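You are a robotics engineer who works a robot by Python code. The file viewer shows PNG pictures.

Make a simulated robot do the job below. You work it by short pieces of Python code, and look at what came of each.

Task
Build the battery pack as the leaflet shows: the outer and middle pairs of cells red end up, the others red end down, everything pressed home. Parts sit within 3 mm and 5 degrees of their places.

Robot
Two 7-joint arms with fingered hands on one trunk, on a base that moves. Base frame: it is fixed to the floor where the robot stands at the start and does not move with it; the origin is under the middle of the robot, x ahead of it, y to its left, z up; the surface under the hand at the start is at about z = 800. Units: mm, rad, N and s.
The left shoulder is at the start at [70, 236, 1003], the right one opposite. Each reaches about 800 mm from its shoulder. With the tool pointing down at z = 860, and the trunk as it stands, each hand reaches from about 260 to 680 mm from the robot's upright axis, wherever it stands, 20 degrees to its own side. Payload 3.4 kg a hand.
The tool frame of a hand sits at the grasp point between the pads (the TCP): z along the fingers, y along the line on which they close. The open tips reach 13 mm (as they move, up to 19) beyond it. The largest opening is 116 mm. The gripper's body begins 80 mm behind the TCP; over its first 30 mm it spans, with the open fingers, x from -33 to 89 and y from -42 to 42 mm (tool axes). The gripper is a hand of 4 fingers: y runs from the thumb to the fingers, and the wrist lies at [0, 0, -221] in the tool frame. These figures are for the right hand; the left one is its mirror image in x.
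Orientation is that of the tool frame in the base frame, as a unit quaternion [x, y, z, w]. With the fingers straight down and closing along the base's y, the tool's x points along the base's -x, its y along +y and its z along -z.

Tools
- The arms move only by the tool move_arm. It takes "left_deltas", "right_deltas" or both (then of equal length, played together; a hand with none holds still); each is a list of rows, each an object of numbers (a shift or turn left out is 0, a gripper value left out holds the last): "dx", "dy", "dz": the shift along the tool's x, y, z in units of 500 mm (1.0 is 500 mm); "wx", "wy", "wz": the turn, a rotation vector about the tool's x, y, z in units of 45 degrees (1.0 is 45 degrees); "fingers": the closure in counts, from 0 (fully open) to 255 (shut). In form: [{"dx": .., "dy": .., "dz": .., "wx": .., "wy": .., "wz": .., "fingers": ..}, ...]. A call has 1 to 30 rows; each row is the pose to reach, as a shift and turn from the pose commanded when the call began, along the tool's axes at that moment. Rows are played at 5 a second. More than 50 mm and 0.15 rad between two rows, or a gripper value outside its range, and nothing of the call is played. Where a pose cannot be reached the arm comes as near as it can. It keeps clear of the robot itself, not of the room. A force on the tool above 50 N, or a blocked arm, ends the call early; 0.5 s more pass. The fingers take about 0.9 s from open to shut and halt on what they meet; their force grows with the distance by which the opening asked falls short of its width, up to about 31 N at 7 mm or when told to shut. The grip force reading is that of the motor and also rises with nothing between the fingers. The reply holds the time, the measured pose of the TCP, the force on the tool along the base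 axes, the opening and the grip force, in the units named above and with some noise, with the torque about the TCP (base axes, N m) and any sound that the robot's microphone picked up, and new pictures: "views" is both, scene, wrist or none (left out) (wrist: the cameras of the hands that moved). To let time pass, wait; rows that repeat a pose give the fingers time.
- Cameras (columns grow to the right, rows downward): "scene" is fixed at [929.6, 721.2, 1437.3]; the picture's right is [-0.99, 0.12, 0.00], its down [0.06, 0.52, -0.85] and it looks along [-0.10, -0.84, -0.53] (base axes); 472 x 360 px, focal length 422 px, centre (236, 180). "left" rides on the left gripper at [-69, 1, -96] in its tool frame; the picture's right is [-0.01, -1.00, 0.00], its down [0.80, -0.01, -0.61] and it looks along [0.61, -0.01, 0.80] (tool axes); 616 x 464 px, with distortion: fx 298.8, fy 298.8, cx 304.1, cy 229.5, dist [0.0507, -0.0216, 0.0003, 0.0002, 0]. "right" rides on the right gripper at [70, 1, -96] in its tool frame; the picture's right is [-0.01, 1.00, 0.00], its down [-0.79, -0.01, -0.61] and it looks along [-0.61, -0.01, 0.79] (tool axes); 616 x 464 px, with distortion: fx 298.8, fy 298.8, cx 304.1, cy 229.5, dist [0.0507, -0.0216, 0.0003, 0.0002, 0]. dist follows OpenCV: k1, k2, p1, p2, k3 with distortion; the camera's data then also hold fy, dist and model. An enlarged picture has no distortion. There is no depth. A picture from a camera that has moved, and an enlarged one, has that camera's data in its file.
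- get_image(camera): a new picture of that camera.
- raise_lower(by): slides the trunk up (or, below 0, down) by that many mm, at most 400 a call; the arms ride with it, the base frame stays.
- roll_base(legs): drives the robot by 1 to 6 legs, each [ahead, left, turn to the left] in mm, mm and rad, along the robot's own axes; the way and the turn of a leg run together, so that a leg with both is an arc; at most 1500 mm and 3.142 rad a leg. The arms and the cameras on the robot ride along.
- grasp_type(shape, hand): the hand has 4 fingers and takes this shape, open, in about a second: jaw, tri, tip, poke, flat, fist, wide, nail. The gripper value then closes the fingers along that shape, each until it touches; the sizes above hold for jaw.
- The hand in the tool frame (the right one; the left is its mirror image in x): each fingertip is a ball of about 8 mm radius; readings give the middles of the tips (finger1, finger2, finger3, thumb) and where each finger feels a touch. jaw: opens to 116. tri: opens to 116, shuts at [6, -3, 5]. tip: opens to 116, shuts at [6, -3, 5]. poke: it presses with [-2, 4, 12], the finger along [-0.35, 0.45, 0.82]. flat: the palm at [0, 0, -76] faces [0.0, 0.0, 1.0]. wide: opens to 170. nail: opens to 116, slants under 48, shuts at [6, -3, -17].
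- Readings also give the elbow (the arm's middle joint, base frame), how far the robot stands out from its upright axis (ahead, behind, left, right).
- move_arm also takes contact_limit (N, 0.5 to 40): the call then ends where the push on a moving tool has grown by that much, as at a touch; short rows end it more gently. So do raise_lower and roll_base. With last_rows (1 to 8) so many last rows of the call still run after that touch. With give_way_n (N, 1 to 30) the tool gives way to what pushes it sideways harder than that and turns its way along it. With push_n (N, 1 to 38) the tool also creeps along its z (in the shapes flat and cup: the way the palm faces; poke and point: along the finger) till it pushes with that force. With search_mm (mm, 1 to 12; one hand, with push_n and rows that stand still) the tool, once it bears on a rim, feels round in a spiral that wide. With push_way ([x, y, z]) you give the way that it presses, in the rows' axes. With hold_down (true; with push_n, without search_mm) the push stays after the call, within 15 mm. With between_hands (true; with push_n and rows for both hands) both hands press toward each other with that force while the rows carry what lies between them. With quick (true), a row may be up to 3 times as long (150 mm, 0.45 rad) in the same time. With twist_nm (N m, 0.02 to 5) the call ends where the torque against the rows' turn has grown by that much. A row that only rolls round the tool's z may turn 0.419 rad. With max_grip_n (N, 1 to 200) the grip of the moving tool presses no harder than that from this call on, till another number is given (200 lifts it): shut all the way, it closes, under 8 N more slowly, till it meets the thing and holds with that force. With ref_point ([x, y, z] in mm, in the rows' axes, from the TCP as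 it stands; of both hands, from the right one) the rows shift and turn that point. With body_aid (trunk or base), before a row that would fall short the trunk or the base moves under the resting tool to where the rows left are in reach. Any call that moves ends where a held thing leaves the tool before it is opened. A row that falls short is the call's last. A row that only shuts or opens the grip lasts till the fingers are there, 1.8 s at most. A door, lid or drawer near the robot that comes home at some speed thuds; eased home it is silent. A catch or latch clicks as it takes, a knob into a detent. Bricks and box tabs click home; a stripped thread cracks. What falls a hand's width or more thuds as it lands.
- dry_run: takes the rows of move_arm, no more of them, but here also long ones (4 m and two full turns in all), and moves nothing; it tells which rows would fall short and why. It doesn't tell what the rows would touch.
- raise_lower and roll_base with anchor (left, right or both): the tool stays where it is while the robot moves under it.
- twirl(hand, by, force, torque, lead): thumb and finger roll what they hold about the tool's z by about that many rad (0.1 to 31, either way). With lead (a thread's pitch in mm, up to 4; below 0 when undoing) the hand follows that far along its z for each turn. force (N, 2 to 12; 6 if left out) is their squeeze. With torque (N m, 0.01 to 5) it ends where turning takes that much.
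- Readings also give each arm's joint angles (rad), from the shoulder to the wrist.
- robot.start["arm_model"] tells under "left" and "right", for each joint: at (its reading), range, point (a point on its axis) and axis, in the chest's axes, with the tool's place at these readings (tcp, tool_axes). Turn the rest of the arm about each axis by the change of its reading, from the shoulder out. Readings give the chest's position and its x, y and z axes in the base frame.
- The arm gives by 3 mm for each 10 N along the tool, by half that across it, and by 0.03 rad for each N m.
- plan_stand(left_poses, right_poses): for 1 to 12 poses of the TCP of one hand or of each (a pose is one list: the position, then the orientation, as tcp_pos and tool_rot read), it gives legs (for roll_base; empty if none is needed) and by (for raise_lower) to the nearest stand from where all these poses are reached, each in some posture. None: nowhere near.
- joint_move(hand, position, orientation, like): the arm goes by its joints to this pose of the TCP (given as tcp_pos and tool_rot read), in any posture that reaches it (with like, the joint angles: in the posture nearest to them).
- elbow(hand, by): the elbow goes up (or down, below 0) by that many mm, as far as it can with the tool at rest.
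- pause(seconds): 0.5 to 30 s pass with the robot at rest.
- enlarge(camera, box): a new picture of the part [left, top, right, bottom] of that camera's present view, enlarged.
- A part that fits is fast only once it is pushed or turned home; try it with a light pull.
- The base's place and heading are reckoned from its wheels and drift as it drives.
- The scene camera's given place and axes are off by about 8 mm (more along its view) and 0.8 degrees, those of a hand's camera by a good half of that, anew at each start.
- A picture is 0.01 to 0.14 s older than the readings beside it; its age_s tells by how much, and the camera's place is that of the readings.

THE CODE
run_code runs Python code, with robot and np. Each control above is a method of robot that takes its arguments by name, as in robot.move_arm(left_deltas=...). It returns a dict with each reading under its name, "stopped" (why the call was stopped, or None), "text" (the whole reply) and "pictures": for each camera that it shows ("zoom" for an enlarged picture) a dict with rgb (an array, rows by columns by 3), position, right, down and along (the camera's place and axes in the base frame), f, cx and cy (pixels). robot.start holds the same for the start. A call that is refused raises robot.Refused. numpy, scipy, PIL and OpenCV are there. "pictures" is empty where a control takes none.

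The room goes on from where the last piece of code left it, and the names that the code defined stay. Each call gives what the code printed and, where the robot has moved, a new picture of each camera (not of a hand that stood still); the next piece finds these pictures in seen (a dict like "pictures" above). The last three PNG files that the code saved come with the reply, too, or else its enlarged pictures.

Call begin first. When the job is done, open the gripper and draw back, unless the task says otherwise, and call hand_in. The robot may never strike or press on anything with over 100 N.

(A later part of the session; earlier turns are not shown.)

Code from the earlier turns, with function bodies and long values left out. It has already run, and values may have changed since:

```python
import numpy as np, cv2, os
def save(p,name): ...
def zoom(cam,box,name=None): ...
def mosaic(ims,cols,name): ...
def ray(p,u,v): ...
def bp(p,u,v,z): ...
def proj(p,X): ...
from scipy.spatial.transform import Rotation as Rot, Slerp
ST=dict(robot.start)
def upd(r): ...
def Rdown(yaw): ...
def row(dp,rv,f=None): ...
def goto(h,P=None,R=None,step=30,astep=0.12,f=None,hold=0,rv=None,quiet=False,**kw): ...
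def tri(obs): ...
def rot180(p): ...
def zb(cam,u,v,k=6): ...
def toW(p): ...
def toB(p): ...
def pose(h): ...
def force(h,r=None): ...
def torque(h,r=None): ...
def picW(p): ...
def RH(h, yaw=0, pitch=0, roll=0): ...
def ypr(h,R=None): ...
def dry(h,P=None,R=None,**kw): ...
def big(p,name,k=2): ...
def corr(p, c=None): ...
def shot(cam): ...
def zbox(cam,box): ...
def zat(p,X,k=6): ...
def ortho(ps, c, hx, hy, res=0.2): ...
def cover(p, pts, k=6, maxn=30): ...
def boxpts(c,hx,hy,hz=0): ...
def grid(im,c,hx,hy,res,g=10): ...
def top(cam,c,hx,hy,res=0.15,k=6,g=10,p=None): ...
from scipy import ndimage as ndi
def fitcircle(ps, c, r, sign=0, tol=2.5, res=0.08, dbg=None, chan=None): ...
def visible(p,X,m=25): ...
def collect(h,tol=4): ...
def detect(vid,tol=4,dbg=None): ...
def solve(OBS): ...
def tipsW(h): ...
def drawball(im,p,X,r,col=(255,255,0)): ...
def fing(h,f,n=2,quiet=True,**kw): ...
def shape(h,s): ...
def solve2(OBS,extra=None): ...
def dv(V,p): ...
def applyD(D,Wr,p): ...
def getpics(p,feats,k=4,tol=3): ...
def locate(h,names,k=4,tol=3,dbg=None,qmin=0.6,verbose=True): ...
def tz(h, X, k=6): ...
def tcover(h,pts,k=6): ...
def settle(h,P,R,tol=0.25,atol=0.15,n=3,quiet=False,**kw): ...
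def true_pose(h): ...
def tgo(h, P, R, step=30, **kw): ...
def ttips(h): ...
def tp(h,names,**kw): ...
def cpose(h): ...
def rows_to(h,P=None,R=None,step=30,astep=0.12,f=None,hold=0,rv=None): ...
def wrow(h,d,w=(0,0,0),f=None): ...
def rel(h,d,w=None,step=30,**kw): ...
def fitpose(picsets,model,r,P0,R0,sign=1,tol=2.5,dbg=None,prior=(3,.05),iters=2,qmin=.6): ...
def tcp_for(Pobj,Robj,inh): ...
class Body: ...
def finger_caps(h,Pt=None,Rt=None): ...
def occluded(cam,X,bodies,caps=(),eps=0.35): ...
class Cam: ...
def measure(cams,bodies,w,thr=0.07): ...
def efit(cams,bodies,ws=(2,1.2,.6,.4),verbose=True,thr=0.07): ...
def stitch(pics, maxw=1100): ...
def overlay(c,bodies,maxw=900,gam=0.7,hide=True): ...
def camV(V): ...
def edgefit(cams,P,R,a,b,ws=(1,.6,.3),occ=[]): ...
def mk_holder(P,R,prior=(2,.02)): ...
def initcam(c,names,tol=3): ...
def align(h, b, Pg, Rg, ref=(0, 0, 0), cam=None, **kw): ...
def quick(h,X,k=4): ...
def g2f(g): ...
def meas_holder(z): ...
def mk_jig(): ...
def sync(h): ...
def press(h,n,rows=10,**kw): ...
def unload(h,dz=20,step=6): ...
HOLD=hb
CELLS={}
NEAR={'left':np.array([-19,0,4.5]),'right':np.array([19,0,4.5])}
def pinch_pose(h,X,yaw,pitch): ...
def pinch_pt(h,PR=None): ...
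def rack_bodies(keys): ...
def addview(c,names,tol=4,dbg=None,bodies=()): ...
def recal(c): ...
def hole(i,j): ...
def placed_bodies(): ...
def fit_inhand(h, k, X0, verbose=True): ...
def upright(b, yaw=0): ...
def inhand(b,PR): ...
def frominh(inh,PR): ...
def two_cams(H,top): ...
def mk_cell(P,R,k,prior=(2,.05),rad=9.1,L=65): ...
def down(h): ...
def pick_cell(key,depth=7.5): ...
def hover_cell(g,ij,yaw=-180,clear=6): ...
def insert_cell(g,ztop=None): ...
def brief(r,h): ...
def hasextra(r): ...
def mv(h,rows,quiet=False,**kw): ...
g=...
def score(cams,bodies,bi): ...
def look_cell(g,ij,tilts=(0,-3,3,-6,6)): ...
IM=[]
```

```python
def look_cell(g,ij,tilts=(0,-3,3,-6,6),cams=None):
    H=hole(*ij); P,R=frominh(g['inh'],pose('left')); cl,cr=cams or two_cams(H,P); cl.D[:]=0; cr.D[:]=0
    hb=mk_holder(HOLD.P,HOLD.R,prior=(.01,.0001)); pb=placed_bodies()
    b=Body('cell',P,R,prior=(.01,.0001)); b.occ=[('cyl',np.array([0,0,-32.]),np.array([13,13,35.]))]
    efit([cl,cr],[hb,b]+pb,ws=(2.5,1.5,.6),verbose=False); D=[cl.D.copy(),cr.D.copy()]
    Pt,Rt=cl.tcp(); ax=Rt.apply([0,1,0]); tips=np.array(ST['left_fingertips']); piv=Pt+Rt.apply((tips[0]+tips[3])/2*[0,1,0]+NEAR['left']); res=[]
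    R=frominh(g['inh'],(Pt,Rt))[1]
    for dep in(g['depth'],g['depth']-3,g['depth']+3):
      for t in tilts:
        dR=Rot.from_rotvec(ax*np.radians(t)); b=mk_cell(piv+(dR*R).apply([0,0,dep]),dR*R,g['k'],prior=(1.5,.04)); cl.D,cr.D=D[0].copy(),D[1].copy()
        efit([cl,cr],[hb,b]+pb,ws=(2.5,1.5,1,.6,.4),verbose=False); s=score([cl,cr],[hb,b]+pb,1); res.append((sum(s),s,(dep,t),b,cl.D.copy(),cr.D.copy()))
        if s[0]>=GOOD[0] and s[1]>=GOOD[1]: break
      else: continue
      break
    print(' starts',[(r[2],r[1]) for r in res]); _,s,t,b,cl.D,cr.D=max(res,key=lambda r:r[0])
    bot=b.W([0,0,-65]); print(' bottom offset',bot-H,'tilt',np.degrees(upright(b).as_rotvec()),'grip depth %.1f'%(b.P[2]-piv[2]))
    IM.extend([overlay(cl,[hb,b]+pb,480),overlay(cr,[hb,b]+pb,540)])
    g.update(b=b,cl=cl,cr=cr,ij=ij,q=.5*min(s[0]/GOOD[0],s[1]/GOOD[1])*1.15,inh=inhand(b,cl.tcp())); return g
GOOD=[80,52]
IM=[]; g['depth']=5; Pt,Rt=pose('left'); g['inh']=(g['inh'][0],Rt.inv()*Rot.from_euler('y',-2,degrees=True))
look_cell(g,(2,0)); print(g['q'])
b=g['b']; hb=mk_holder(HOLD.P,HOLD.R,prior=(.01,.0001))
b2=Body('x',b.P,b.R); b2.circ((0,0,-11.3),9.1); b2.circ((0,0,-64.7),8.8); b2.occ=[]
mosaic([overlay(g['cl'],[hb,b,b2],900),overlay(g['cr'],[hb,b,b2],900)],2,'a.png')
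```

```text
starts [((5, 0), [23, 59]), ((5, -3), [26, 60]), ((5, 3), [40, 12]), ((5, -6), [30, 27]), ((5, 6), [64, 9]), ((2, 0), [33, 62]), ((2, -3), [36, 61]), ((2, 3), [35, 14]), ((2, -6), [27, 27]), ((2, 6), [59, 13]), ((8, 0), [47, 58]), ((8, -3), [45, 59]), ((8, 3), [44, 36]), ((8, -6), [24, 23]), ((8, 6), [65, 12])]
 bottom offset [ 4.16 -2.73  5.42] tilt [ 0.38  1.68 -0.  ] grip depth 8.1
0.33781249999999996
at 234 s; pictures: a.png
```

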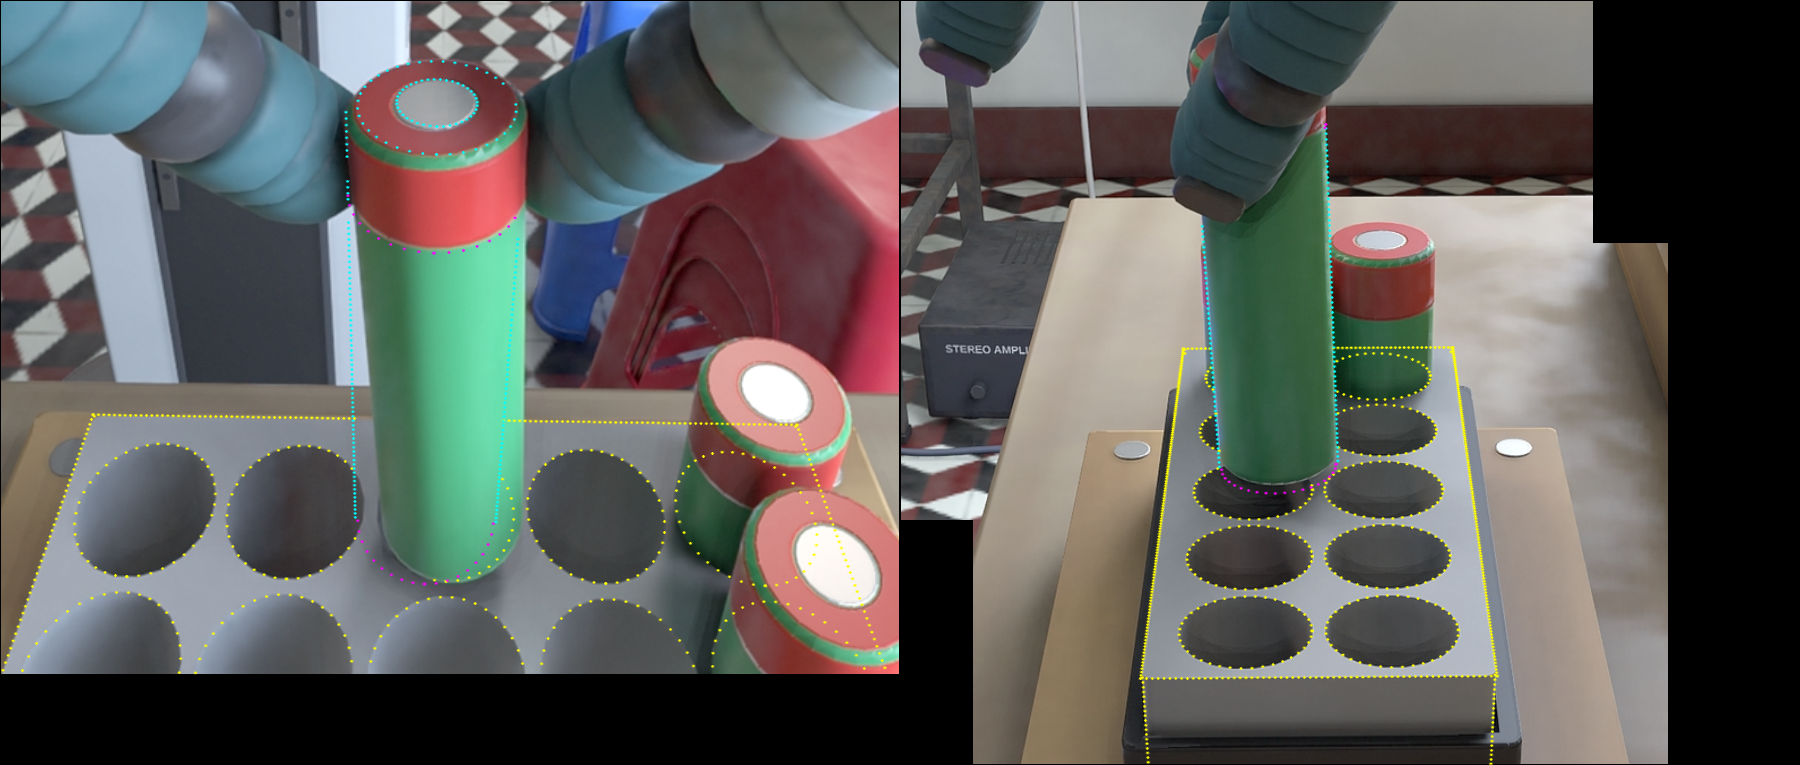

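```python
def sample(c,X):
    pics=c.all(); out=np.zeros((len(X),3),np.float32); best=np.full(len(X),1.0)
    for i,p in enumerate(pics):
        uv=proj(p,X); mg=np.minimum(np.minimum(uv[:,0],616-uv[:,0]),np.minimum(uv[:,1],462-uv[:,1])); k=mg>best
        if k.any():
            G=c.img(i); out[k]=np.stack([ndi.map_coordinates(G[...,j],[uv[k,1]-.5,uv[k,0]-.5],order=1) for j in range(3)],1); best[k]=mg[k]
    return out,best>1
def axis_plane(c,P,R,rad=9.1,L=65,ra=4.5,rb=10):
    cam=c.pic(0)['position']; ax=R.apply([0,0,-1]); n=np.cross(ax,P-cam); n/=np.linalg.norm(n)
    ts=np.arange(3,L-2,1.); ds=.125; ss=np.arange(-22,22.01,ds); X=(P+ts[:,None,None]*ax+ss[None,:,None]*n).reshape(-1,3)
    I,ok=sample(c,X); I=I.reshape(len(ts),len(ss),3); ok=(ok&~occluded(cam,X,[],c.caps)).reshape(len(ts),len(ss))
    g=np.zeros(ok.shape); g[:,1:-1]=np.linalg.norm(I[:,2:]-I[:,:-2],axis=2)*(ok[:,2:]&ok[:,:-2]); g=np.minimum(ndi.maximum_filter1d(g,3,axis=1),.8)
    grn=((I[...,1]-np.maximum(I[...,0],I[...,2]))>.06*I[...,1])*ok; cs=np.cumsum(grn,1)*ds
    A,B=np.meshgrid(np.arange(-ra,ra,.25),np.arange(-rb,rb,.25)); A=A.ravel(); B=B.ravel(); ctr=A[:,None]+(B-A)[:,None]*ts[None]/L; ii=np.arange(len(ts))[None]
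    j0=np.clip(np.round((ctr-rad+22)/ds).astype(int),0,len(ss)-1); j1=np.clip(np.round((ctr+rad+22)/ds).astype(int),0,len(ss)-1)
    S=(g[ii,j0]+g[ii,j1]).sum(1)+.05*(cs[ii,j1]-cs[ii,j0]).sum(1); k=S.argmax()
    p0=P+A[k]*n; p1=P+L*ax+B[k]*n; N=np.cross(p0-cam,p1-cam); N/=np.linalg.norm(N); return N,N@cam
def cell_from_planes(pl,P,R,k):
    def solvept(X):
        A=np.array([p[0] for p in pl]); b=np.array([p[1] for p in pl])-A@X; A2=A[:,:2]
        d=np.linalg.solve(A2.T@A2+1e-2*np.eye(2),A2.T@b); return X+[d[0],d[1],0]
    top=solvept(P); bot=solvept(P+R.apply([0,0,-65])); z=(top-bot)/np.linalg.norm(top-bot); a=np.cross([0,0,1],z); n=np.linalg.norm(a)
    return top,Rot.from_rotvec(a/max(n,1e-9)*np.arcsin(n))
def cell_z(cams,P,R,k):
    best=None
    for dz in np.arange(-5,5.1,.4):
        b=mk_cell(P+R.apply([0,0,dz]),R,k); b.cyl=[]; s=sum(score(cams,[b],0))
        if best is None or s>best[0]: best=(s,b.P)
    return best[1]
def look_cell(g,ij,cams=None):
    H=hole(*ij); P,R=frominh(g['inh'],pose('left')); cl,cr=cams or two_cams(H,P); cl.D[:]=0; cr.D[:]=0
    hb=mk_holder(HOLD.P,HOLD.R,prior=(.01,.0001)); pb=placed_bodies()
    b=Body('cell',P,R,prior=(.01,.0001)); b.occ=[('cyl',np.array([0,0,-32.]),np.array([13,13,35.]))]
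    efit([cl,cr],[hb,b]+pb,ws=(2.5,1.5,.6),verbose=False)
    P,R=frominh(g['inh'],cl.tcp()); P,R=cell_from_planes([axis_plane(c,P,R) for c in(cl,cr)],P,R,g['k']); P=cell_z([cl],P,R,g['k'])
    b=mk_cell(P,R,g['k'],prior=(1.5,.04)); efit([cl,cr],[hb,b]+pb,ws=(.8,.6,.4),verbose=False); s=score([cl,cr],[hb,b]+pb,1)
    bot=b.W([0,0,-65]); print(' score',s,'bottom offset',bot-H,'tilt',np.degrees(upright(b).as_rotvec()),'top-pinch',b.P-pinch_pt('left',cl.tcp()))
    IM.extend([overlay(cl,[hb,b]+pb,480),overlay(cr,[hb,b]+pb,540)])
    g.update(b=b,cl=cl,cr=cr,ij=ij,q=.5*min(s[0]/65,s[1]/40),inh=inhand(b,cl.tcp())); return g
IM=[]; look_cell(g,(2,0),cams=(g['cl'],g['cr'])); b=g['b']
b2=Body('x',b.P,b.R); b2.circ((0,0,-10.8),9.1); b2.circ((0,0,-64.2),8.8); b2.occ=[]
mosaic([overlay(g['cl'],[hb,b,b2],900),overlay(g['cr'],[hb,b,b2],900)],2,'a.png')
```

```text
score [76, 55] bottom offset [3.89 0.6  9.48] tilt [-2.83  1.51  0.  ] top-pinch [ 1.18 -1.04 12.09]
at 234 s; pictures: a.png
```

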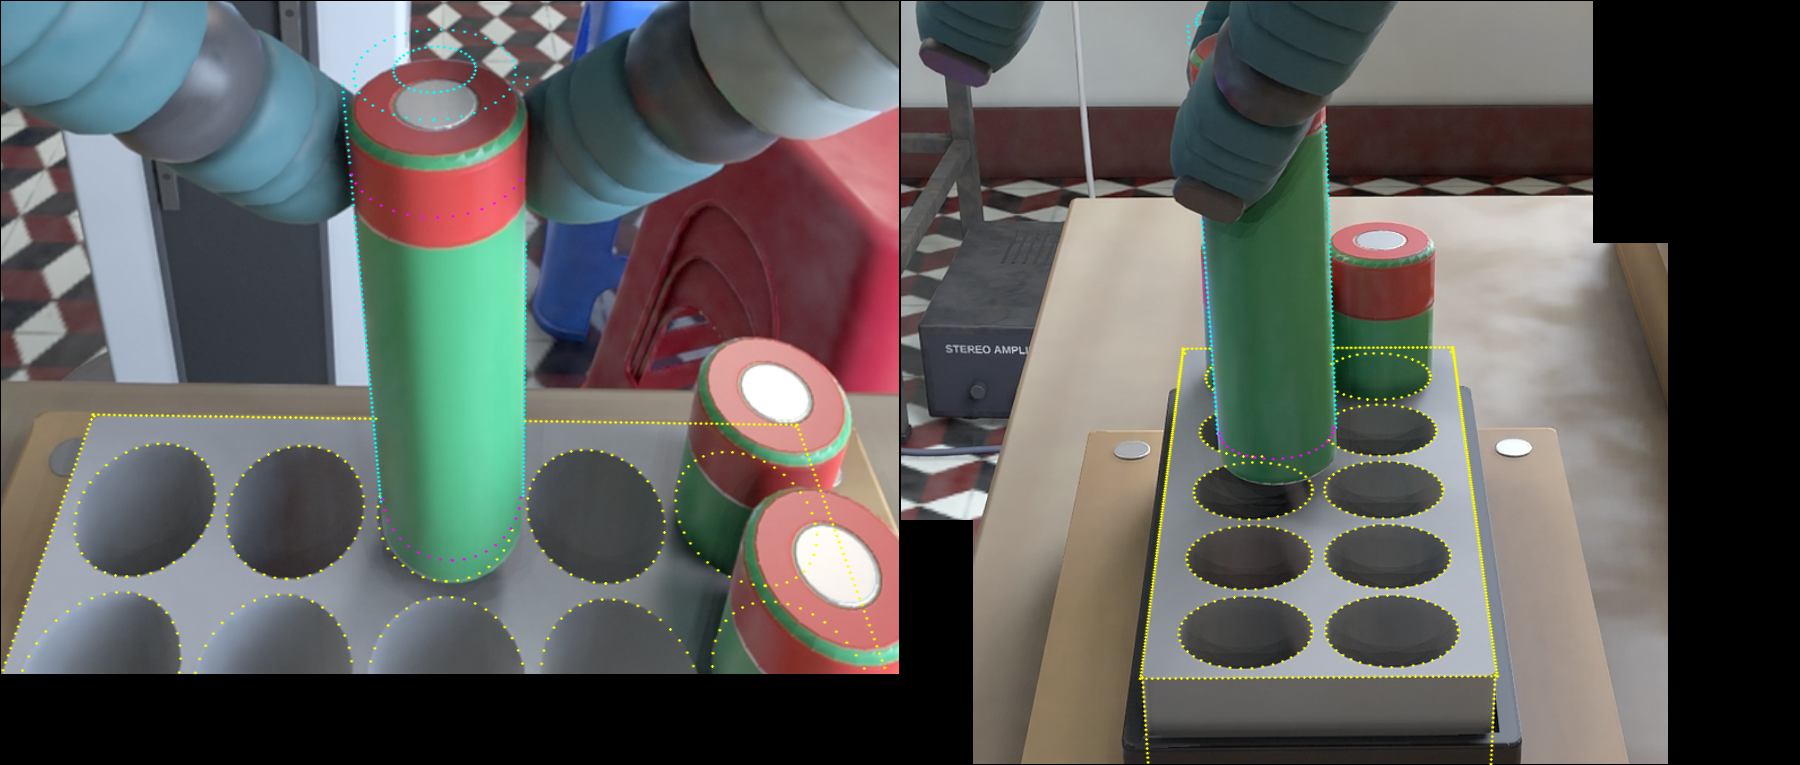

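```python
def cell_z(cams,P,R,k,rng=6):
    rings=[(4.15,0,1),(7.95,-.3,1),(9.1,-10.8,0),(8.8,-64.6,0)] if k=='R' else [(7.25,0,1),(9.1,-54.2,0),(8.8,-64.6,0)]
    a=np.linspace(0,2*np.pi,36,endpoint=False); dzs=np.arange(-rng,rng+.01,.2); S=np.zeros(len(dzs))
    for c in cams:
        cam=c.pic(0)['position']; v=R.inv().apply(cam-P); v=v[:2]/np.linalg.norm(v[:2])
        for r,z,full in rings:
            u=np.c_[np.cos(a),np.sin(a)]; m=(u@v>.4)|(full&(np.abs(u@v)>.4)); u=u[m>0]
            loc=np.c_[u*r,np.full(len(u),z)]; X=(P+R.apply(loc))[None]+dzs[:,None,None]*R.apply([0,0,1]); X=X.reshape(-1,3); e=R.apply([0,0,.2])
            I1,o1=sample(c,X+e); I2,o2=sample(c,X-e); ok=o1&o2&~occluded(cam,X,[],c.caps)
            S+=(np.minimum(np.linalg.norm(I1-I2,axis=1),2.5)*ok).reshape(len(dzs),-1).sum(1)
    return P+R.apply([0,0,dzs[ndi.gaussian_filter1d(S,1).argmax()]])
def mk_cell(P,R,k,prior=(2,.05),rad=9.1,L=65):
    b=Body('cell',P,R,prior); b.cylinder((0,0),rad,-L+.8,-.8,step=1.5)
    if k=='G': b.circ((0,0,0),7.25,n=24); b.circ((0,0,-54.2),9.1,n=20)
    else: b.circ((0,0,0),4.15,n=16); b.circ((0,0,-.3),7.95,n=24); b.circ((0,0,-10.8),9.1,n=20)
    return b
IM=[]; look_cell(g,(2,0),cams=(g['cl'],g['cr'])); b=g['b']
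b2=Body('x',b.P,b.R); b2.circ((0,0,-64.6),8.8); b2.occ=[]
mosaic([overlay(g['cl'],[hb,b,b2],700),overlay(g['cr'],[hb,b,b2],700)],2,'a.png')
```

```text
score [103, 60] bottom offset [3.98 0.82 5.39] tilt [-2.87  1.47  0.  ] top-pinch [ 1.32 -0.87  8.01]
at 234 s; pictures: a.png
```

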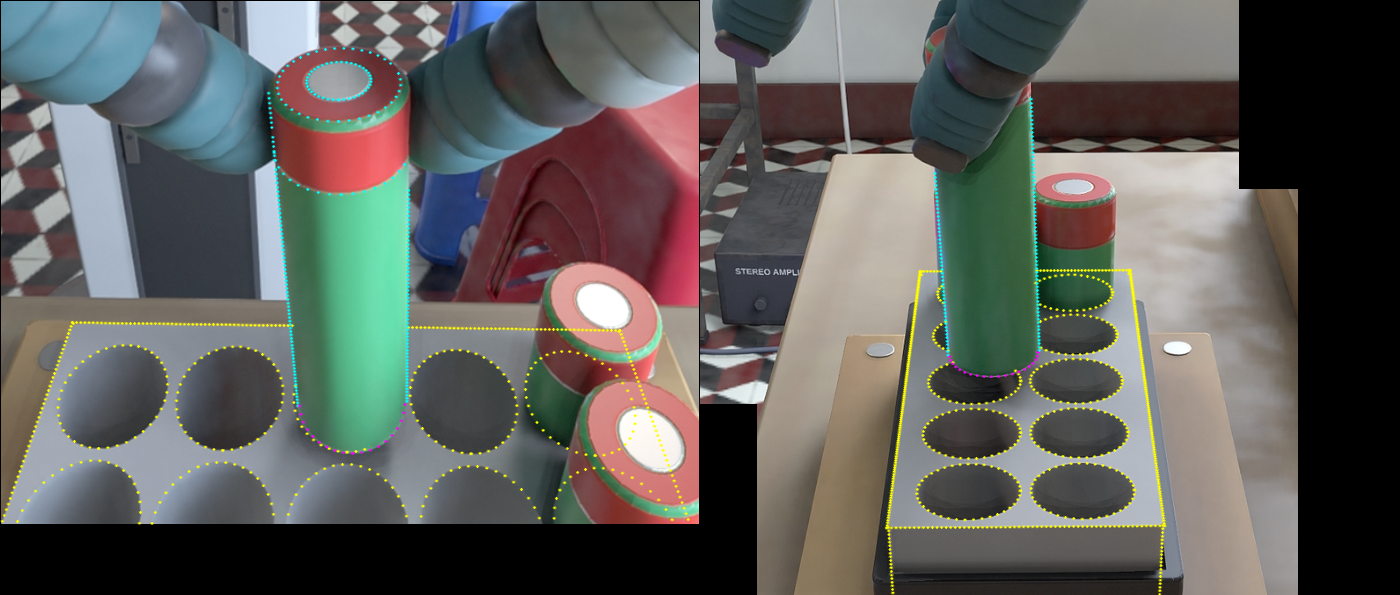

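```python
def fit_inhand(h,k,X0,verbose=True):
    c=Cam(h,np.array([X0+[0,0,12],X0+[0,0,-72],X0+[14,14,0],X0+[-14,-14,0],X0+[14,-14,-30],X0+[-14,14,-30]]),2.2,prior=(.001,.00001))
    I=Rot.identity(); P,R=cell_from_planes([axis_plane(c,X0,I)],X0,I,k); P=cell_z([c],P,R,k); b=mk_cell(P,R,k)
    print(' in hand: top-pinch',P-pinch_pt(h,(c.P0,c.R0)),'tilt',np.degrees(upright(b).as_rotvec())); return b,c
def refine(g):
    for it in range(3):
        b=g['b']; H=hole(*g['ij']); e=(b.W([0,0,-65])-H)[:2]
        if np.linalg.norm(e)<2 and np.degrees(upright(b).magnitude())<1.5: return
        if g['q']<.5: raise Exception('poor fit')
        align('left',b,H+[0,0,6],upright(b)*b.R,ref=[0,0,-65],cam=g['cl'],quiet=True); del IM[-2:]; look_cell(g,g['ij'])
IM=[None,None]
try:
    refine(g); insert_cell(g)
finally: mosaic(IM,4,'a.png')
```

```text
align: shift [-2.2   2.66  1.1 ] turn [-2.87  1.47 -0.  ]
 score [90, 57] bottom offset [0.8  0.35 6.81] tilt [ 0.12  0.31 -0.  ] top-pinch [ 0.95 -0.01  6.19]
  align: shift [-0.42 -0.5  -3.72] turn [0.12 0.31 0.  ]
   L t 242.2 p [313.3 127.2 878.6] ypr [179.01  26.6    2.73] F [-0.4 -1.2  1.5] gap 8.1 gf 7.8 STOP: stopped in row 9 (left hand): the force on the tool changed by as much
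 cell top at release 872.3 F [-0.39 -1.2   1.5 ]
at 245 s; pictures: scene, left, a.png
```

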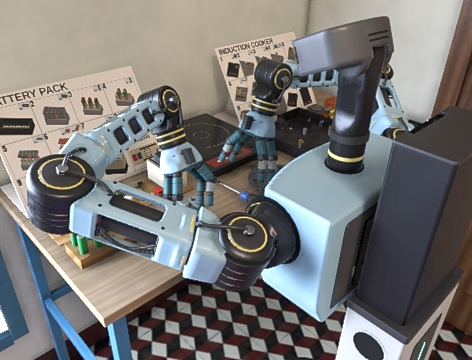

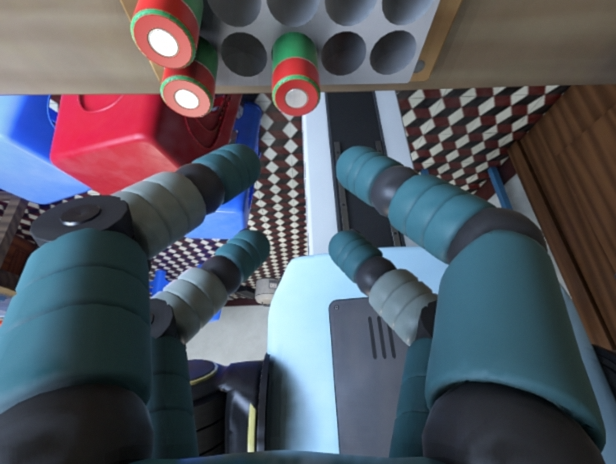

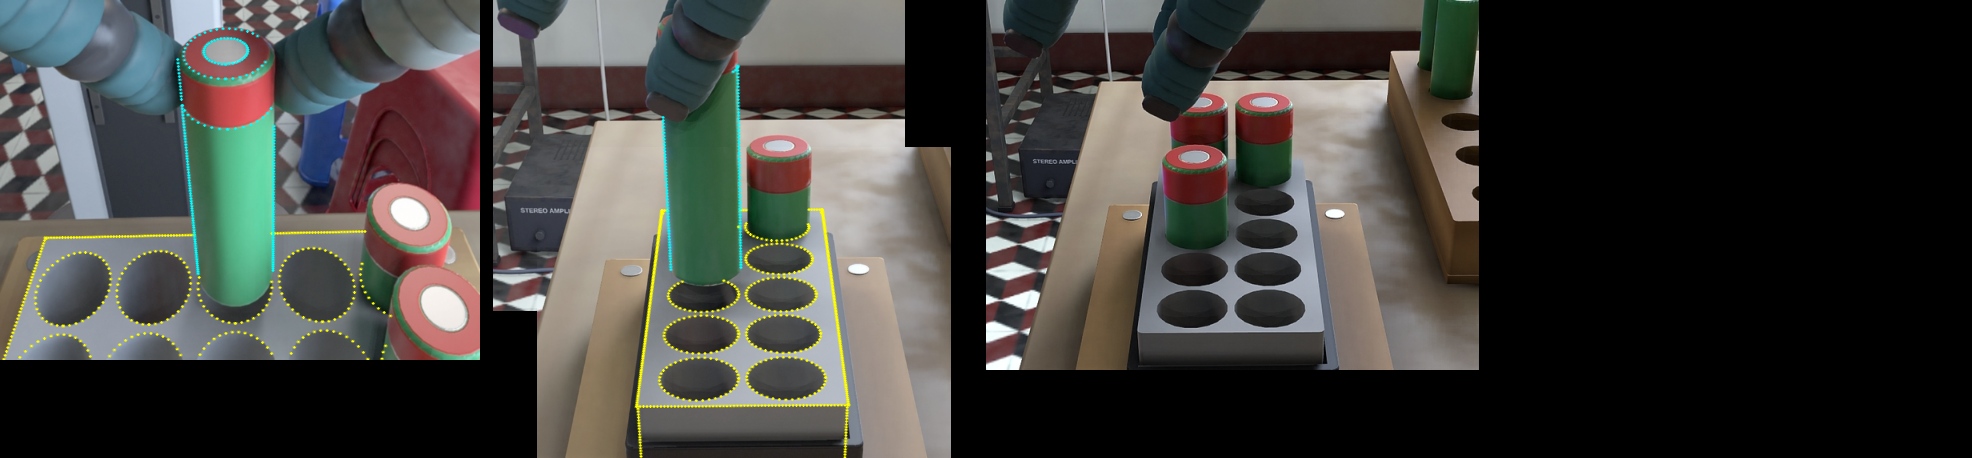

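```python
IM=[]
try:
    g=pick_cell((1,2),8.5); hover_cell(g,(2,1)); refine(g); insert_cell(g)
finally: mosaic(IM,4,'a.png')
```

```text
pinch offset (reading) [-0.22 -0.01 -0.18]
 touch [[-17.6, 9.1, 4.4], None, None, [-18.6, -8.2, 3.6]]
 in hand: top-pinch [-1.38  1.53 10.5 ] tilt [ 1.78  1.6  -0.  ]
 score [95, 53] bottom offset [ 0.39 -2.22  5.53] tilt [-0.09 -0.38  0.  ] top-pinch [1.56 1.51 9.51]
  align: shift [-0.84  2.32  0.37] turn [-0.09 -0.38 -0.  ]
 score [90, 58] bottom offset [-0.35  0.47  5.8 ] tilt [ 0.06 -0.05  0.  ] top-pinch [-0.13  1.61 11.38]
  align: shift [ 0.28 -0.54 -2.82] turn [ 0.06 -0.05  0.  ]
   L t 266.0 p [337.2 126.2 876.5] ypr [-178.55   29.73   -2.78] F [-0.4 -0.4 -0.2] gap 8.8 gf 12.2 STOP: stopped in row 9 (left hand): the force on the tool changed by as much
 cell top at release 874.6 F [-0.44 -0.42 -0.2 ]
at 269 s; pictures: scene, left, a.png
```

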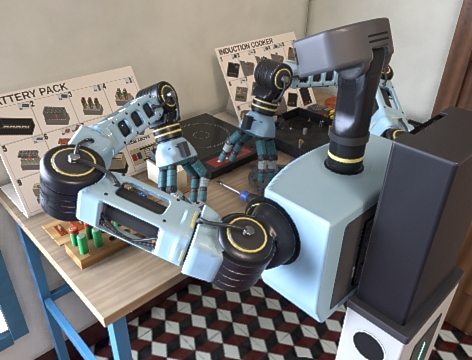

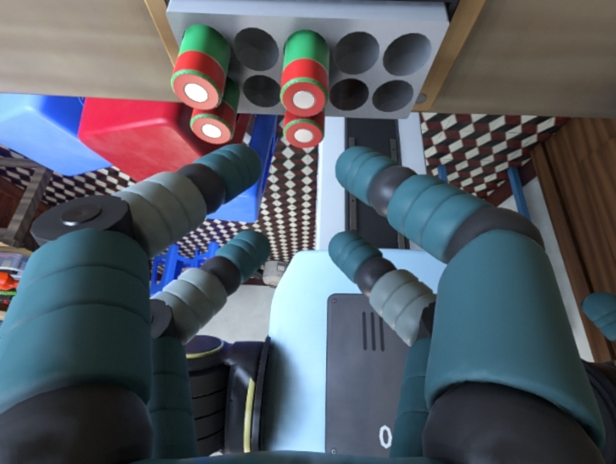

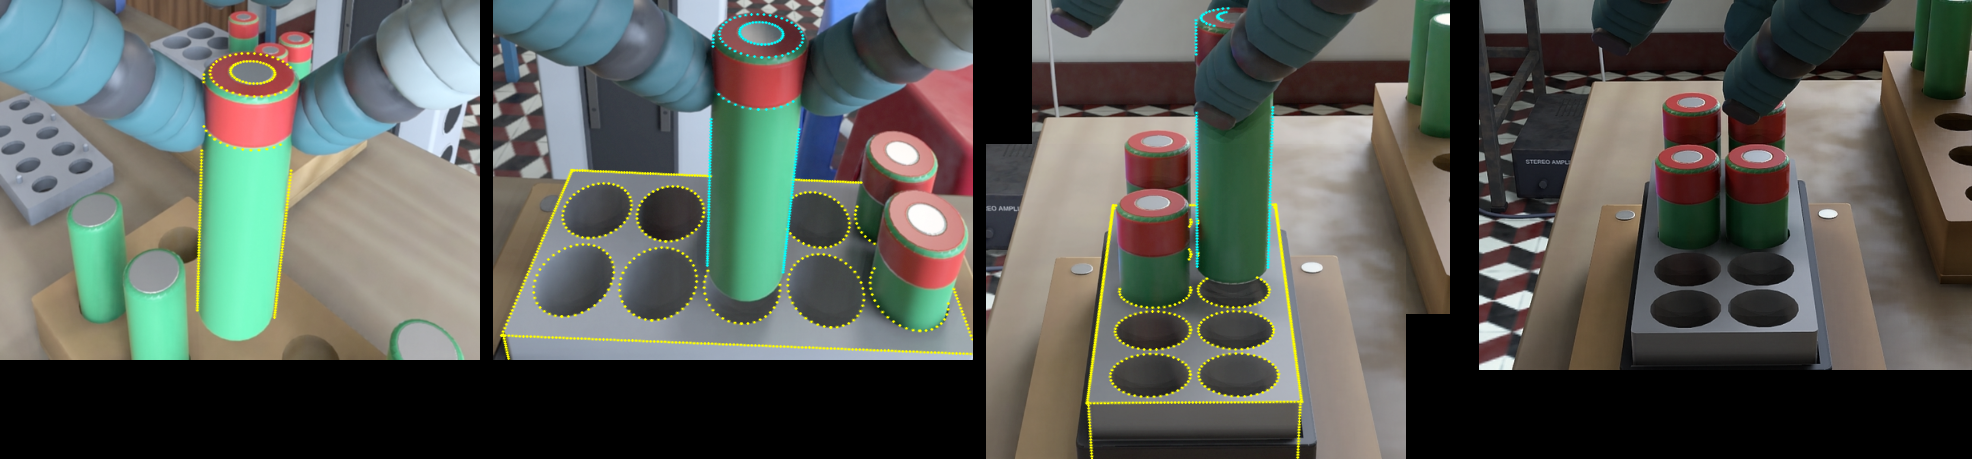

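```python
goto('right',[343,-75,930],RH('right',90,20))
IM=[]
try:
    for key,ij in(((1,1),(4,0)),((1,0),(4,1))):
        g=pick_cell(key,8); hover_cell(g,ij); refine(g); insert_cell(g)
finally: mosaic(IM,4,'a.png')
```

```text
R t 269.9 p [341.6 -75.8 929.7] ypr [90.05 20.03 -0.28] F [ 0.7  0.1 -0.4] gap 115.7 gf 0.2 
 pinch offset (reading) [0.89 0.53 0.14]
 touch [[-18.1, 9.9, 4.0], None, None, [-19.7, -8.1, 4.5]]
 in hand: top-pinch [-0.83  0.91  7.8 ] tilt [ 1.45  1.33 -0.  ]
 score [88, 53] bottom offset [-0.41 -1.08  8.25] tilt [-0.57 -0.23  0.  ] top-pinch [1.06 1.12 9.51]
  align: shift [ 0.13  1.77 -5.29] turn [-0.57 -0.23  0.  ]
   L t 291.5 p [317.4  86.  877.7] ypr [-178.9    29.42   -1.25] F [-0.2 -0.7  1.6] gap 9.6 gf 11.5 STOP: stopped in row 9 (left hand): the force on the tool changed by as much
 cell top at release 873.9 F [-0.17 -0.74  1.6 ]
 pinch offset (reading) [-0.4  -1.83  0.11]
 touch [[-19.1, 7.3, 4.6], None, None, [-18.9, -8.9, 3.4]]
   L t 303.2 p [462.9 321.  878.8] ypr [-135.16   29.98    0.23] F [-3.2 -0.4  1.5] gap 9.5 gf 12.4 STOP: stopped in row 4 (left hand): the force on the tool changed by as much
Traceback (most recent call last):
  File "code55", line 5, in <module>
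    g=pick_cell(key,8); hover_cell(g,ij); refine(g); insert_cell(g)
  File "code46", line 14, in pick_cell
    if r['stopped']: raise Exception('stuck in rack')
                     ^^^^^^^^^^^^^^^^^^^^^^^^^^^^^^^^
Exception: stuck in rack
at 303 s; pictures: scene, right, left
```

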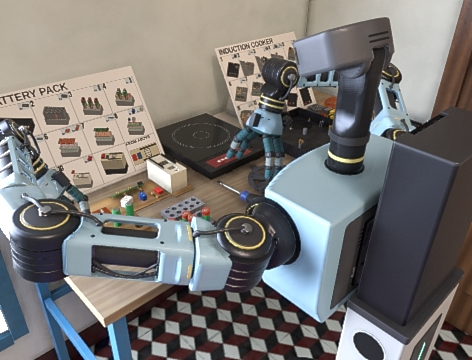

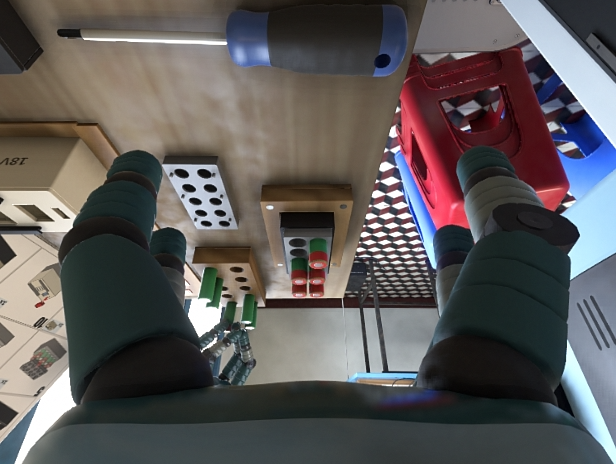

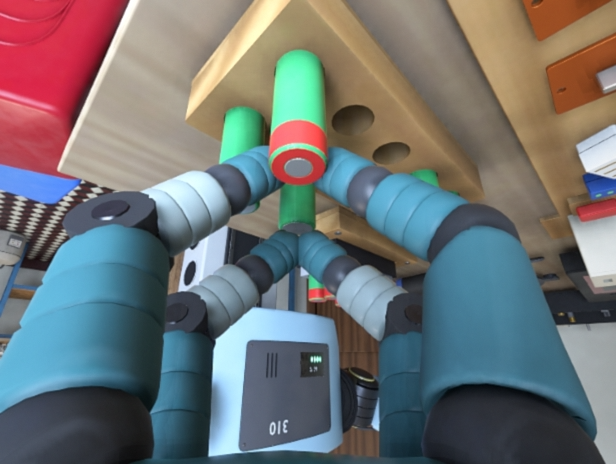

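```python
IM=[quick('left',CELLS[1,0]['X'],2.2)]
fing('left',g2f(28),n=3)
X=CELLS[1,0]['X']
P,R=pinch_pose('left',X+[0,0,3],-135,30); goto('left',P,R)
def look_rack(key):
    v=CELLS[key]; X=v['X']
    c=Cam('left',np.r_[boxpts(X,14,14),boxpts(X-[0,0,45],12,12)],2.2,prior=(.001,.00001)); c.caps=[]
    I=Rot.identity(); b=mk_cell(X,I,v['k'],prior=(2,.01),L=44)
    if v['k']=='G': b.pts=b.pts[:24]; b.tan=b.tan[:24]; b.segs=b.segs[:1]
    N,d=axis_plane(c,X,I,L=44,rb=4.5); P,_=cell_from_planes([(N,d)],X,I,v['k']); b.P=cell_z([c],P,I,v['k'],3)
    efit([c],[b],ws=(.8,.6,.4),verbose=False); IM.append(overlay(c,[b],480)); print(' rack cell seen at',b.P,'expected',X,'pinch',pinch_pt('left',(c.P0,c.R0)),'cmd',pinch_pt('left'),score([c],[b],0)); return b,c
b,c=look_rack((1,0)); mosaic(IM,2,'a.png')
```

```text
L t 305.9 p [466.2 324.9 883.5] ypr [-135.16   29.98    0.23] F [-0.7  0.  -0.2] gap 28.6 gf 0.0 
 rack cell seen at [474.6  333.52 868.96] expected [474.5  333.64 867.8 ] pinch [476.26 334.94 870.11] cmd [475.03 334.03 870.59] [92]
at 306 s; pictures: scene, left, a.png
```

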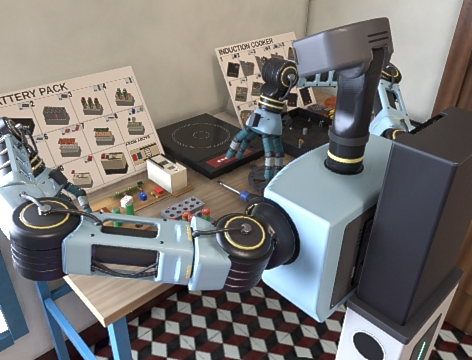

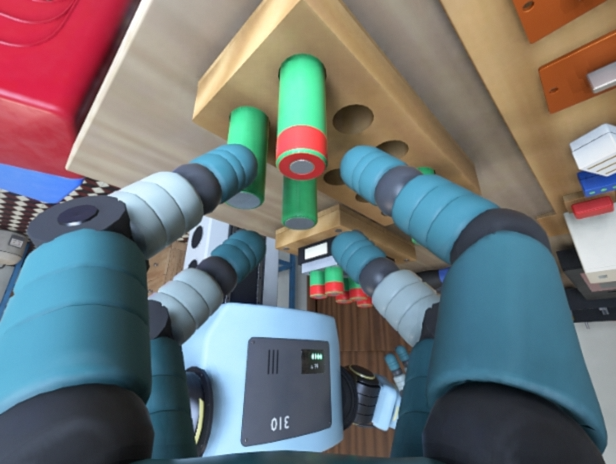

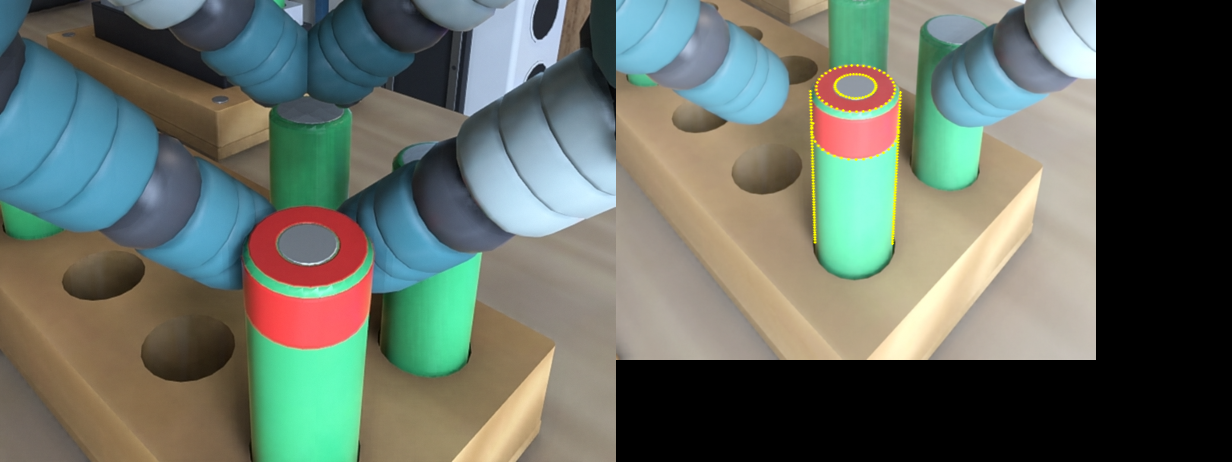

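```python
U=np.array([.7071,.7071,0])
def pick_cell(key,depth=7.5,here=False):
    v=CELLS[key]; X=v['X']+U*.7
    p=pinch_pt('left')
    if not here:
        if p[2]<903: rel('left',[0,0,905-p[2]],quiet=True)
        P,R=pinch_pose('left',X+[0,0,38],-135,30); goto('left',P,R,f=g2f(27),quiet=True)
        rel('left',[0,0,-24],step=12,quiet=True)
    P,R=pinch_pose('left',X-[0,0,depth],-135,30)
    r=goto('left',P,R,step=4,contact_limit=3,quiet=True,alpha=0)
    if r['stopped']: raise Exception('touched on the way down')
    for it in range(6):
        off=pinch_pt('left',pose('left'))-(X-[0,0,depth]); print(' pinch offset (reading)',off,'along %.2f'%(off@U))
        if abs(off@U)<.7 and np.abs(off).max()<1.4: break
        rel('left',[0,0,2],quiet=True,alpha=0); rel('left',np.array([0,0,-2])-.35*off,quiet=True,alpha=0)
    r=fing('left',255,n=4,max_grip_n=10); t=r.get('left_touch'); print(' touch',t)
    if not t or t[0] is None or t[3] is None: raise Exception('no grip')
    r=rel('left',[0,0,26],step=4,contact_limit=6,quiet=True)
    if r['stopped']: raise Exception('stuck in rack')
    X0=pinch_pt('left',pose('left'))+[0,0,depth]
    r=rel('left',[0,0,55],step=20,quiet=True); t=r.get('left_touch')
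    if not t or t[0] is None or t[3] is None: raise Exception('lost')
    del CELLS[key]
    X0=pinch_pt('left',pose('left'))+[0,0,depth]
    b,c=fit_inhand('left',v['k'],X0); IM.append(overlay(c,[b],480))
    return dict(k=v['k'],inh=inhand(b,(c.P0,c.R0)),R=upright(b)*c.R0,depth=depth)
IM=[]
try:
    g=pick_cell((1,0),8,here=True); hover_cell(g,(4,1)); refine(g); insert_cell(g)
finally: mosaic(IM,4,'a.png')
```

```text
L t 307.4 p [466.4 325.1 874. ] ypr [-135.13   29.88    0.1 ] F [-0.1 -0.7  1.1] gap 28.4 gf 0.0 STOP: stopped in row 3 (left hand): the force on the tool changed by as much
Traceback (most recent call last):
  File "code57", line 30, in <module>
    finally: mosaic(IM,4,'a.png')
             ~~~~~~^^^^^^^^^^^^^^
  File "code2", line 6, in mosaic
    h=max(i.shape[0] for i in ims); w=max(i.shape[1] for i in ims)
ValueError: max() iterable argument is empty
at 307 s; pictures: scene, left
```

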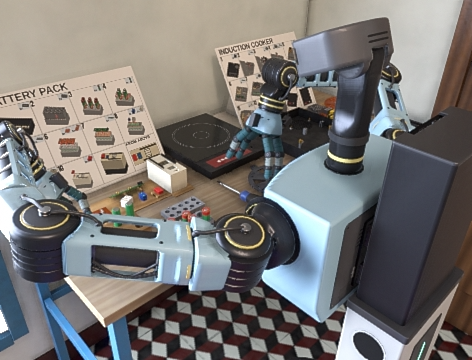

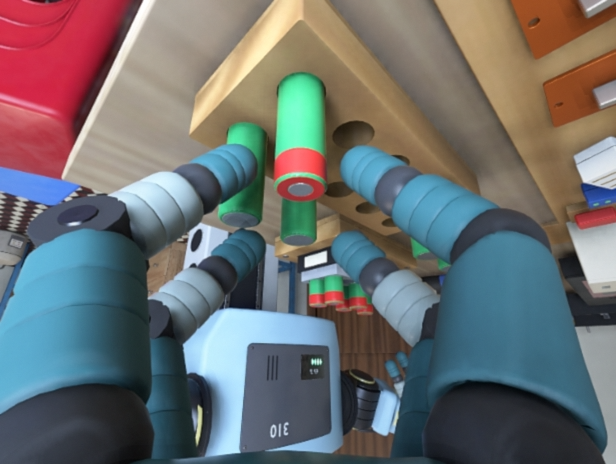

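```python
PP=35
def pick_cell(key,depth=7.5,here=False):
    v=CELLS[key]; X=v['X']+U*.7
    p=pinch_pt('left')
    if not here:
        if p[2]<903: rel('left',[0,0,905-p[2]],quiet=True)
        P,R=pinch_pose('left',X+[0,0,38],-135,PP); goto('left',P,R,f=g2f(27),quiet=True)
        rel('left',[0,0,-24],step=12,quiet=True)
    P,R=pinch_pose('left',X-[0,0,depth],-135,PP)
    r=goto('left',P,R,step=4,contact_limit=3,quiet=True,alpha=0)
    if r['stopped']: raise Exception('touched on the way down')
    for it in range(6):
        off=pinch_pt('left',pose('left'))-(X-[0,0,depth]); print(' pinch offset (reading)',off,'along %.2f'%(off@U))
        if abs(off@U)<.7 and np.abs(off).max()<1.4: break
        rel('left',[0,0,2],quiet=True,alpha=0); rel('left',np.array([0,0,-2])-.35*off,quiet=True,alpha=0)
    r=fing('left',255,n=4,max_grip_n=10); t=r.get('left_touch'); print(' touch',t)
    if not t or t[0] is None or t[3] is None: raise Exception('no grip')
    r=rel('left',[0,0,26],step=4,contact_limit=6,quiet=True)
    if r['stopped']: raise Exception('stuck in rack')
    r=rel('left',[0,0,55],step=20,quiet=True); t=r.get('left_touch')
    if not t or t[0] is None or t[3] is None: raise Exception('lost')
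    del CELLS[key]
    X0=pinch_pt('left',pose('left'))+[0,0,depth]
    b,c=fit_inhand('left',v['k'],X0); IM.append(overlay(c,[b],480))
    return dict(k=v['k'],inh=inhand(b,(c.P0,c.R0)),R=upright(b)*c.R0,depth=depth)
rel('left',[0,0,12],step=6)
P,R=pinch_pose('left',CELLS[1,0]['X']+[0.5,0.5,8],-135,PP); goto('left',P,R,f=g2f(26))
IM=[]
try:
    g=pick_cell((1,0),7.5,here=True); hover_cell(g,(4,1)); refine(g); insert_cell(g)
finally:
    if IM: mosaic(IM,4,'a.png')
```

```text
L t 308.5 p [465.8 326.8 885.6] ypr [-135.25   29.88    0.13] F [ 0.1 -0.2  0.4] gap 28.3 gf 0.1 
   L t 309.2 p [465.6 324.5 891.4] ypr [-134.87   34.93   -0.31] F [ 0.2  0.3 -0.3] gap 25.5 gf 0.1 
 pinch offset (reading) [-0.09  0.09 -1.47] along 0.00
 pinch offset (reading) [-0.55  2.16 -0.17] along 1.14
 pinch offset (reading) [0.04 1.11 0.03] along 0.81
 pinch offset (reading) [-0.42 -2.02 -1.47] along -1.73
 pinch offset (reading) [0.68 0.15 0.23] along 0.58
 touch [[-19.0, 8.9, 5.4], None, None, [-18.3, -8.9, 3.5]]
 in hand: top-pinch [-1.69  1.82  7.9 ] tilt [ 0.96  0.89 -0.  ]
 score [85, 66] bottom offset [-0.19 -2.85  5.9 ] tilt [-1.1  -0.38  0.  ] top-pinch [-1.06 -0.51  8.04]
  align: shift [-0.29  4.23  0.03] turn [-1.1  -0.38  0.  ]
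 score [85, 58] bottom offset [-0.24 -0.1   6.18] tilt [-0.12 -0.14  0.  ] top-pinch [-0.36 -0.74  6.44]
  align: shift [ 0.06  0.26 -3.21] turn [-0.12 -0.14  0.  ]
   L t 332.0 p [339.2  86.2 880.5] ypr [-179.93   34.5    -0.17] F [ 0.1 -0.1  1.5] gap 8.0 gf 10.1 STOP: stopped in row 9 (left hand): the force on the tool changed by as much
 cell top at release 872.5 F [ 0.08 -0.06  1.5 ]
at 335 s; pictures: scene, left
```

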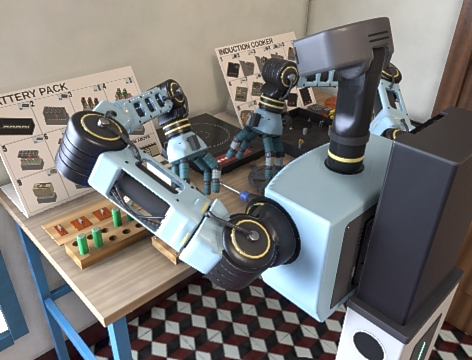

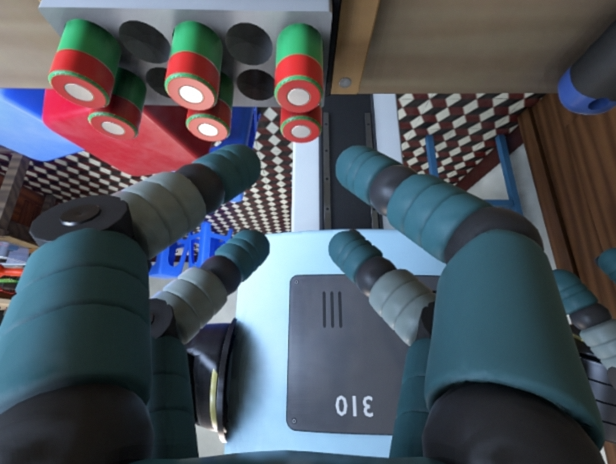

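```python
def hover_green(g,ij):
    H=hole(*ij); Rg=Rot.from_euler('z',-45,degrees=True)*g['R']; Pg=H+[0,0,65+31]-Rg.apply(g['inh'][0])
    goto('left',Pg+[0,0,5],Rg,step=25,quiet=True); goto('left',Pg,Rg,step=5,quiet=True)
    look_cell(g,ij); b=g['b']
    if g['q']<.5: raise Exception('poor fit')
    align('left',b,H+[0,0,29],upright(b)*b.R,ref=[0,0,-65],cam=g['cl'],quiet=True)
    r=rel('left',[0,0,-23],step=3,contact_limit=2.5,quiet=True,alpha=0)
    if r['stopped']: raise Exception('touched')
    del IM[-2:]; look_cell(g,ij)
def two_cams(H,top):
    cl=Cam('left',np.r_[boxpts(H,16,30),boxpts(top,12,12)],2.2)
    cr=Cam('right',[np.r_[boxpts(H,16,12),boxpts(top,14,10)],boxpts(HOLD.P-[0,0,3],26,54,4)],6)
    return cl,cr
PP=32
IM=[]
try:
    g=pick_cell((0,1),7); hover_green(g,(1,0))
finally:
    if IM: mosaic(IM,3,'g1.png')
```

```text
pinch offset (reading) [0.17 0.7  0.91] along 0.62
 touch [[-19.5, 10.4, 3.4], None, None, [-17.7, -8.8, 3.7]]
   L t 343.7 p [431.2 290.8 892.9] ypr [-135.25   32.04   -0.06] F [-0.1  0.6  0.5] gap 5.2 gf 10.3 STOP: stopped in row 7 (left hand): the held thing left the tool; the comman
Traceback (most recent call last):
  File "code59", line 17, in <module>
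    g=pick_cell((0,1),7); hover_green(g,(1,0))
  File "code58", line 19, in pick_cell
    if r['stopped']: raise Exception('stuck in rack')
                     ^^^^^^^^^^^^^^^^^^^^^^^^^^^^^^^^
Exception: stuck in rack
at 344 s; pictures: scene, left
```

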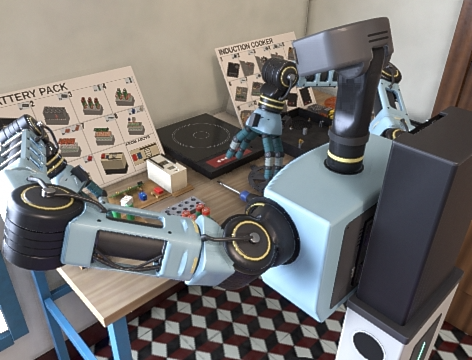

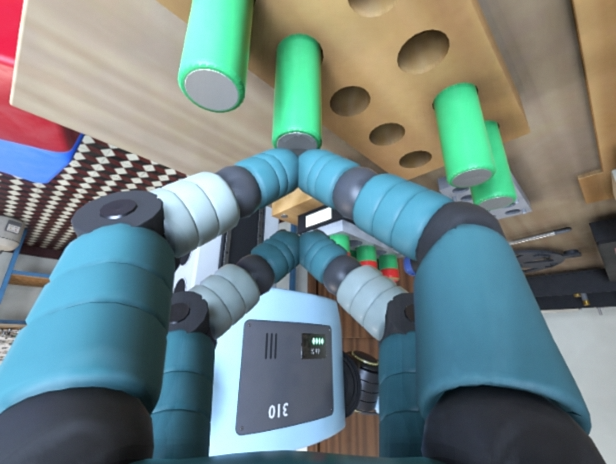

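```python
fing('left',g2f(27),n=3)
X=CELLS[0,1]['X']; IM=[]
P,R=pinch_pose('left',X+[0.2,0.2,-11],-135,PP); r=goto('left',P,R,step=4,contact_limit=3,alpha=0)
b,c=look_rack((0,1))
def snap(box=(235,120,365,218)): return rot180(zoom('left',box))
IM.append(snap()); print(ST['left_fingertips']); mosaic(IM,2,'g2.png')
```

```text
L t 346.8 p [429.1 290.4 870.4] ypr [-135.12   32.04   -0.1 ] F [-0.1 -1.  -0.9] gap 25.6 gf 0.0 
 rack cell seen at [437.85 300.1  867.71] expected [438.94 299.78 867.8 ] pinch [438.82 300.06 856.51] cmd [439.14 299.98 856.8 ] [65]
[[-18.0, 21.1, 5.4], [19.1, 22.2, 4.6], [18.9, -21.4, 5.1], [-18.1, -21.6, 4.9]]
at 347 s; pictures: scene, left, g2.png
```

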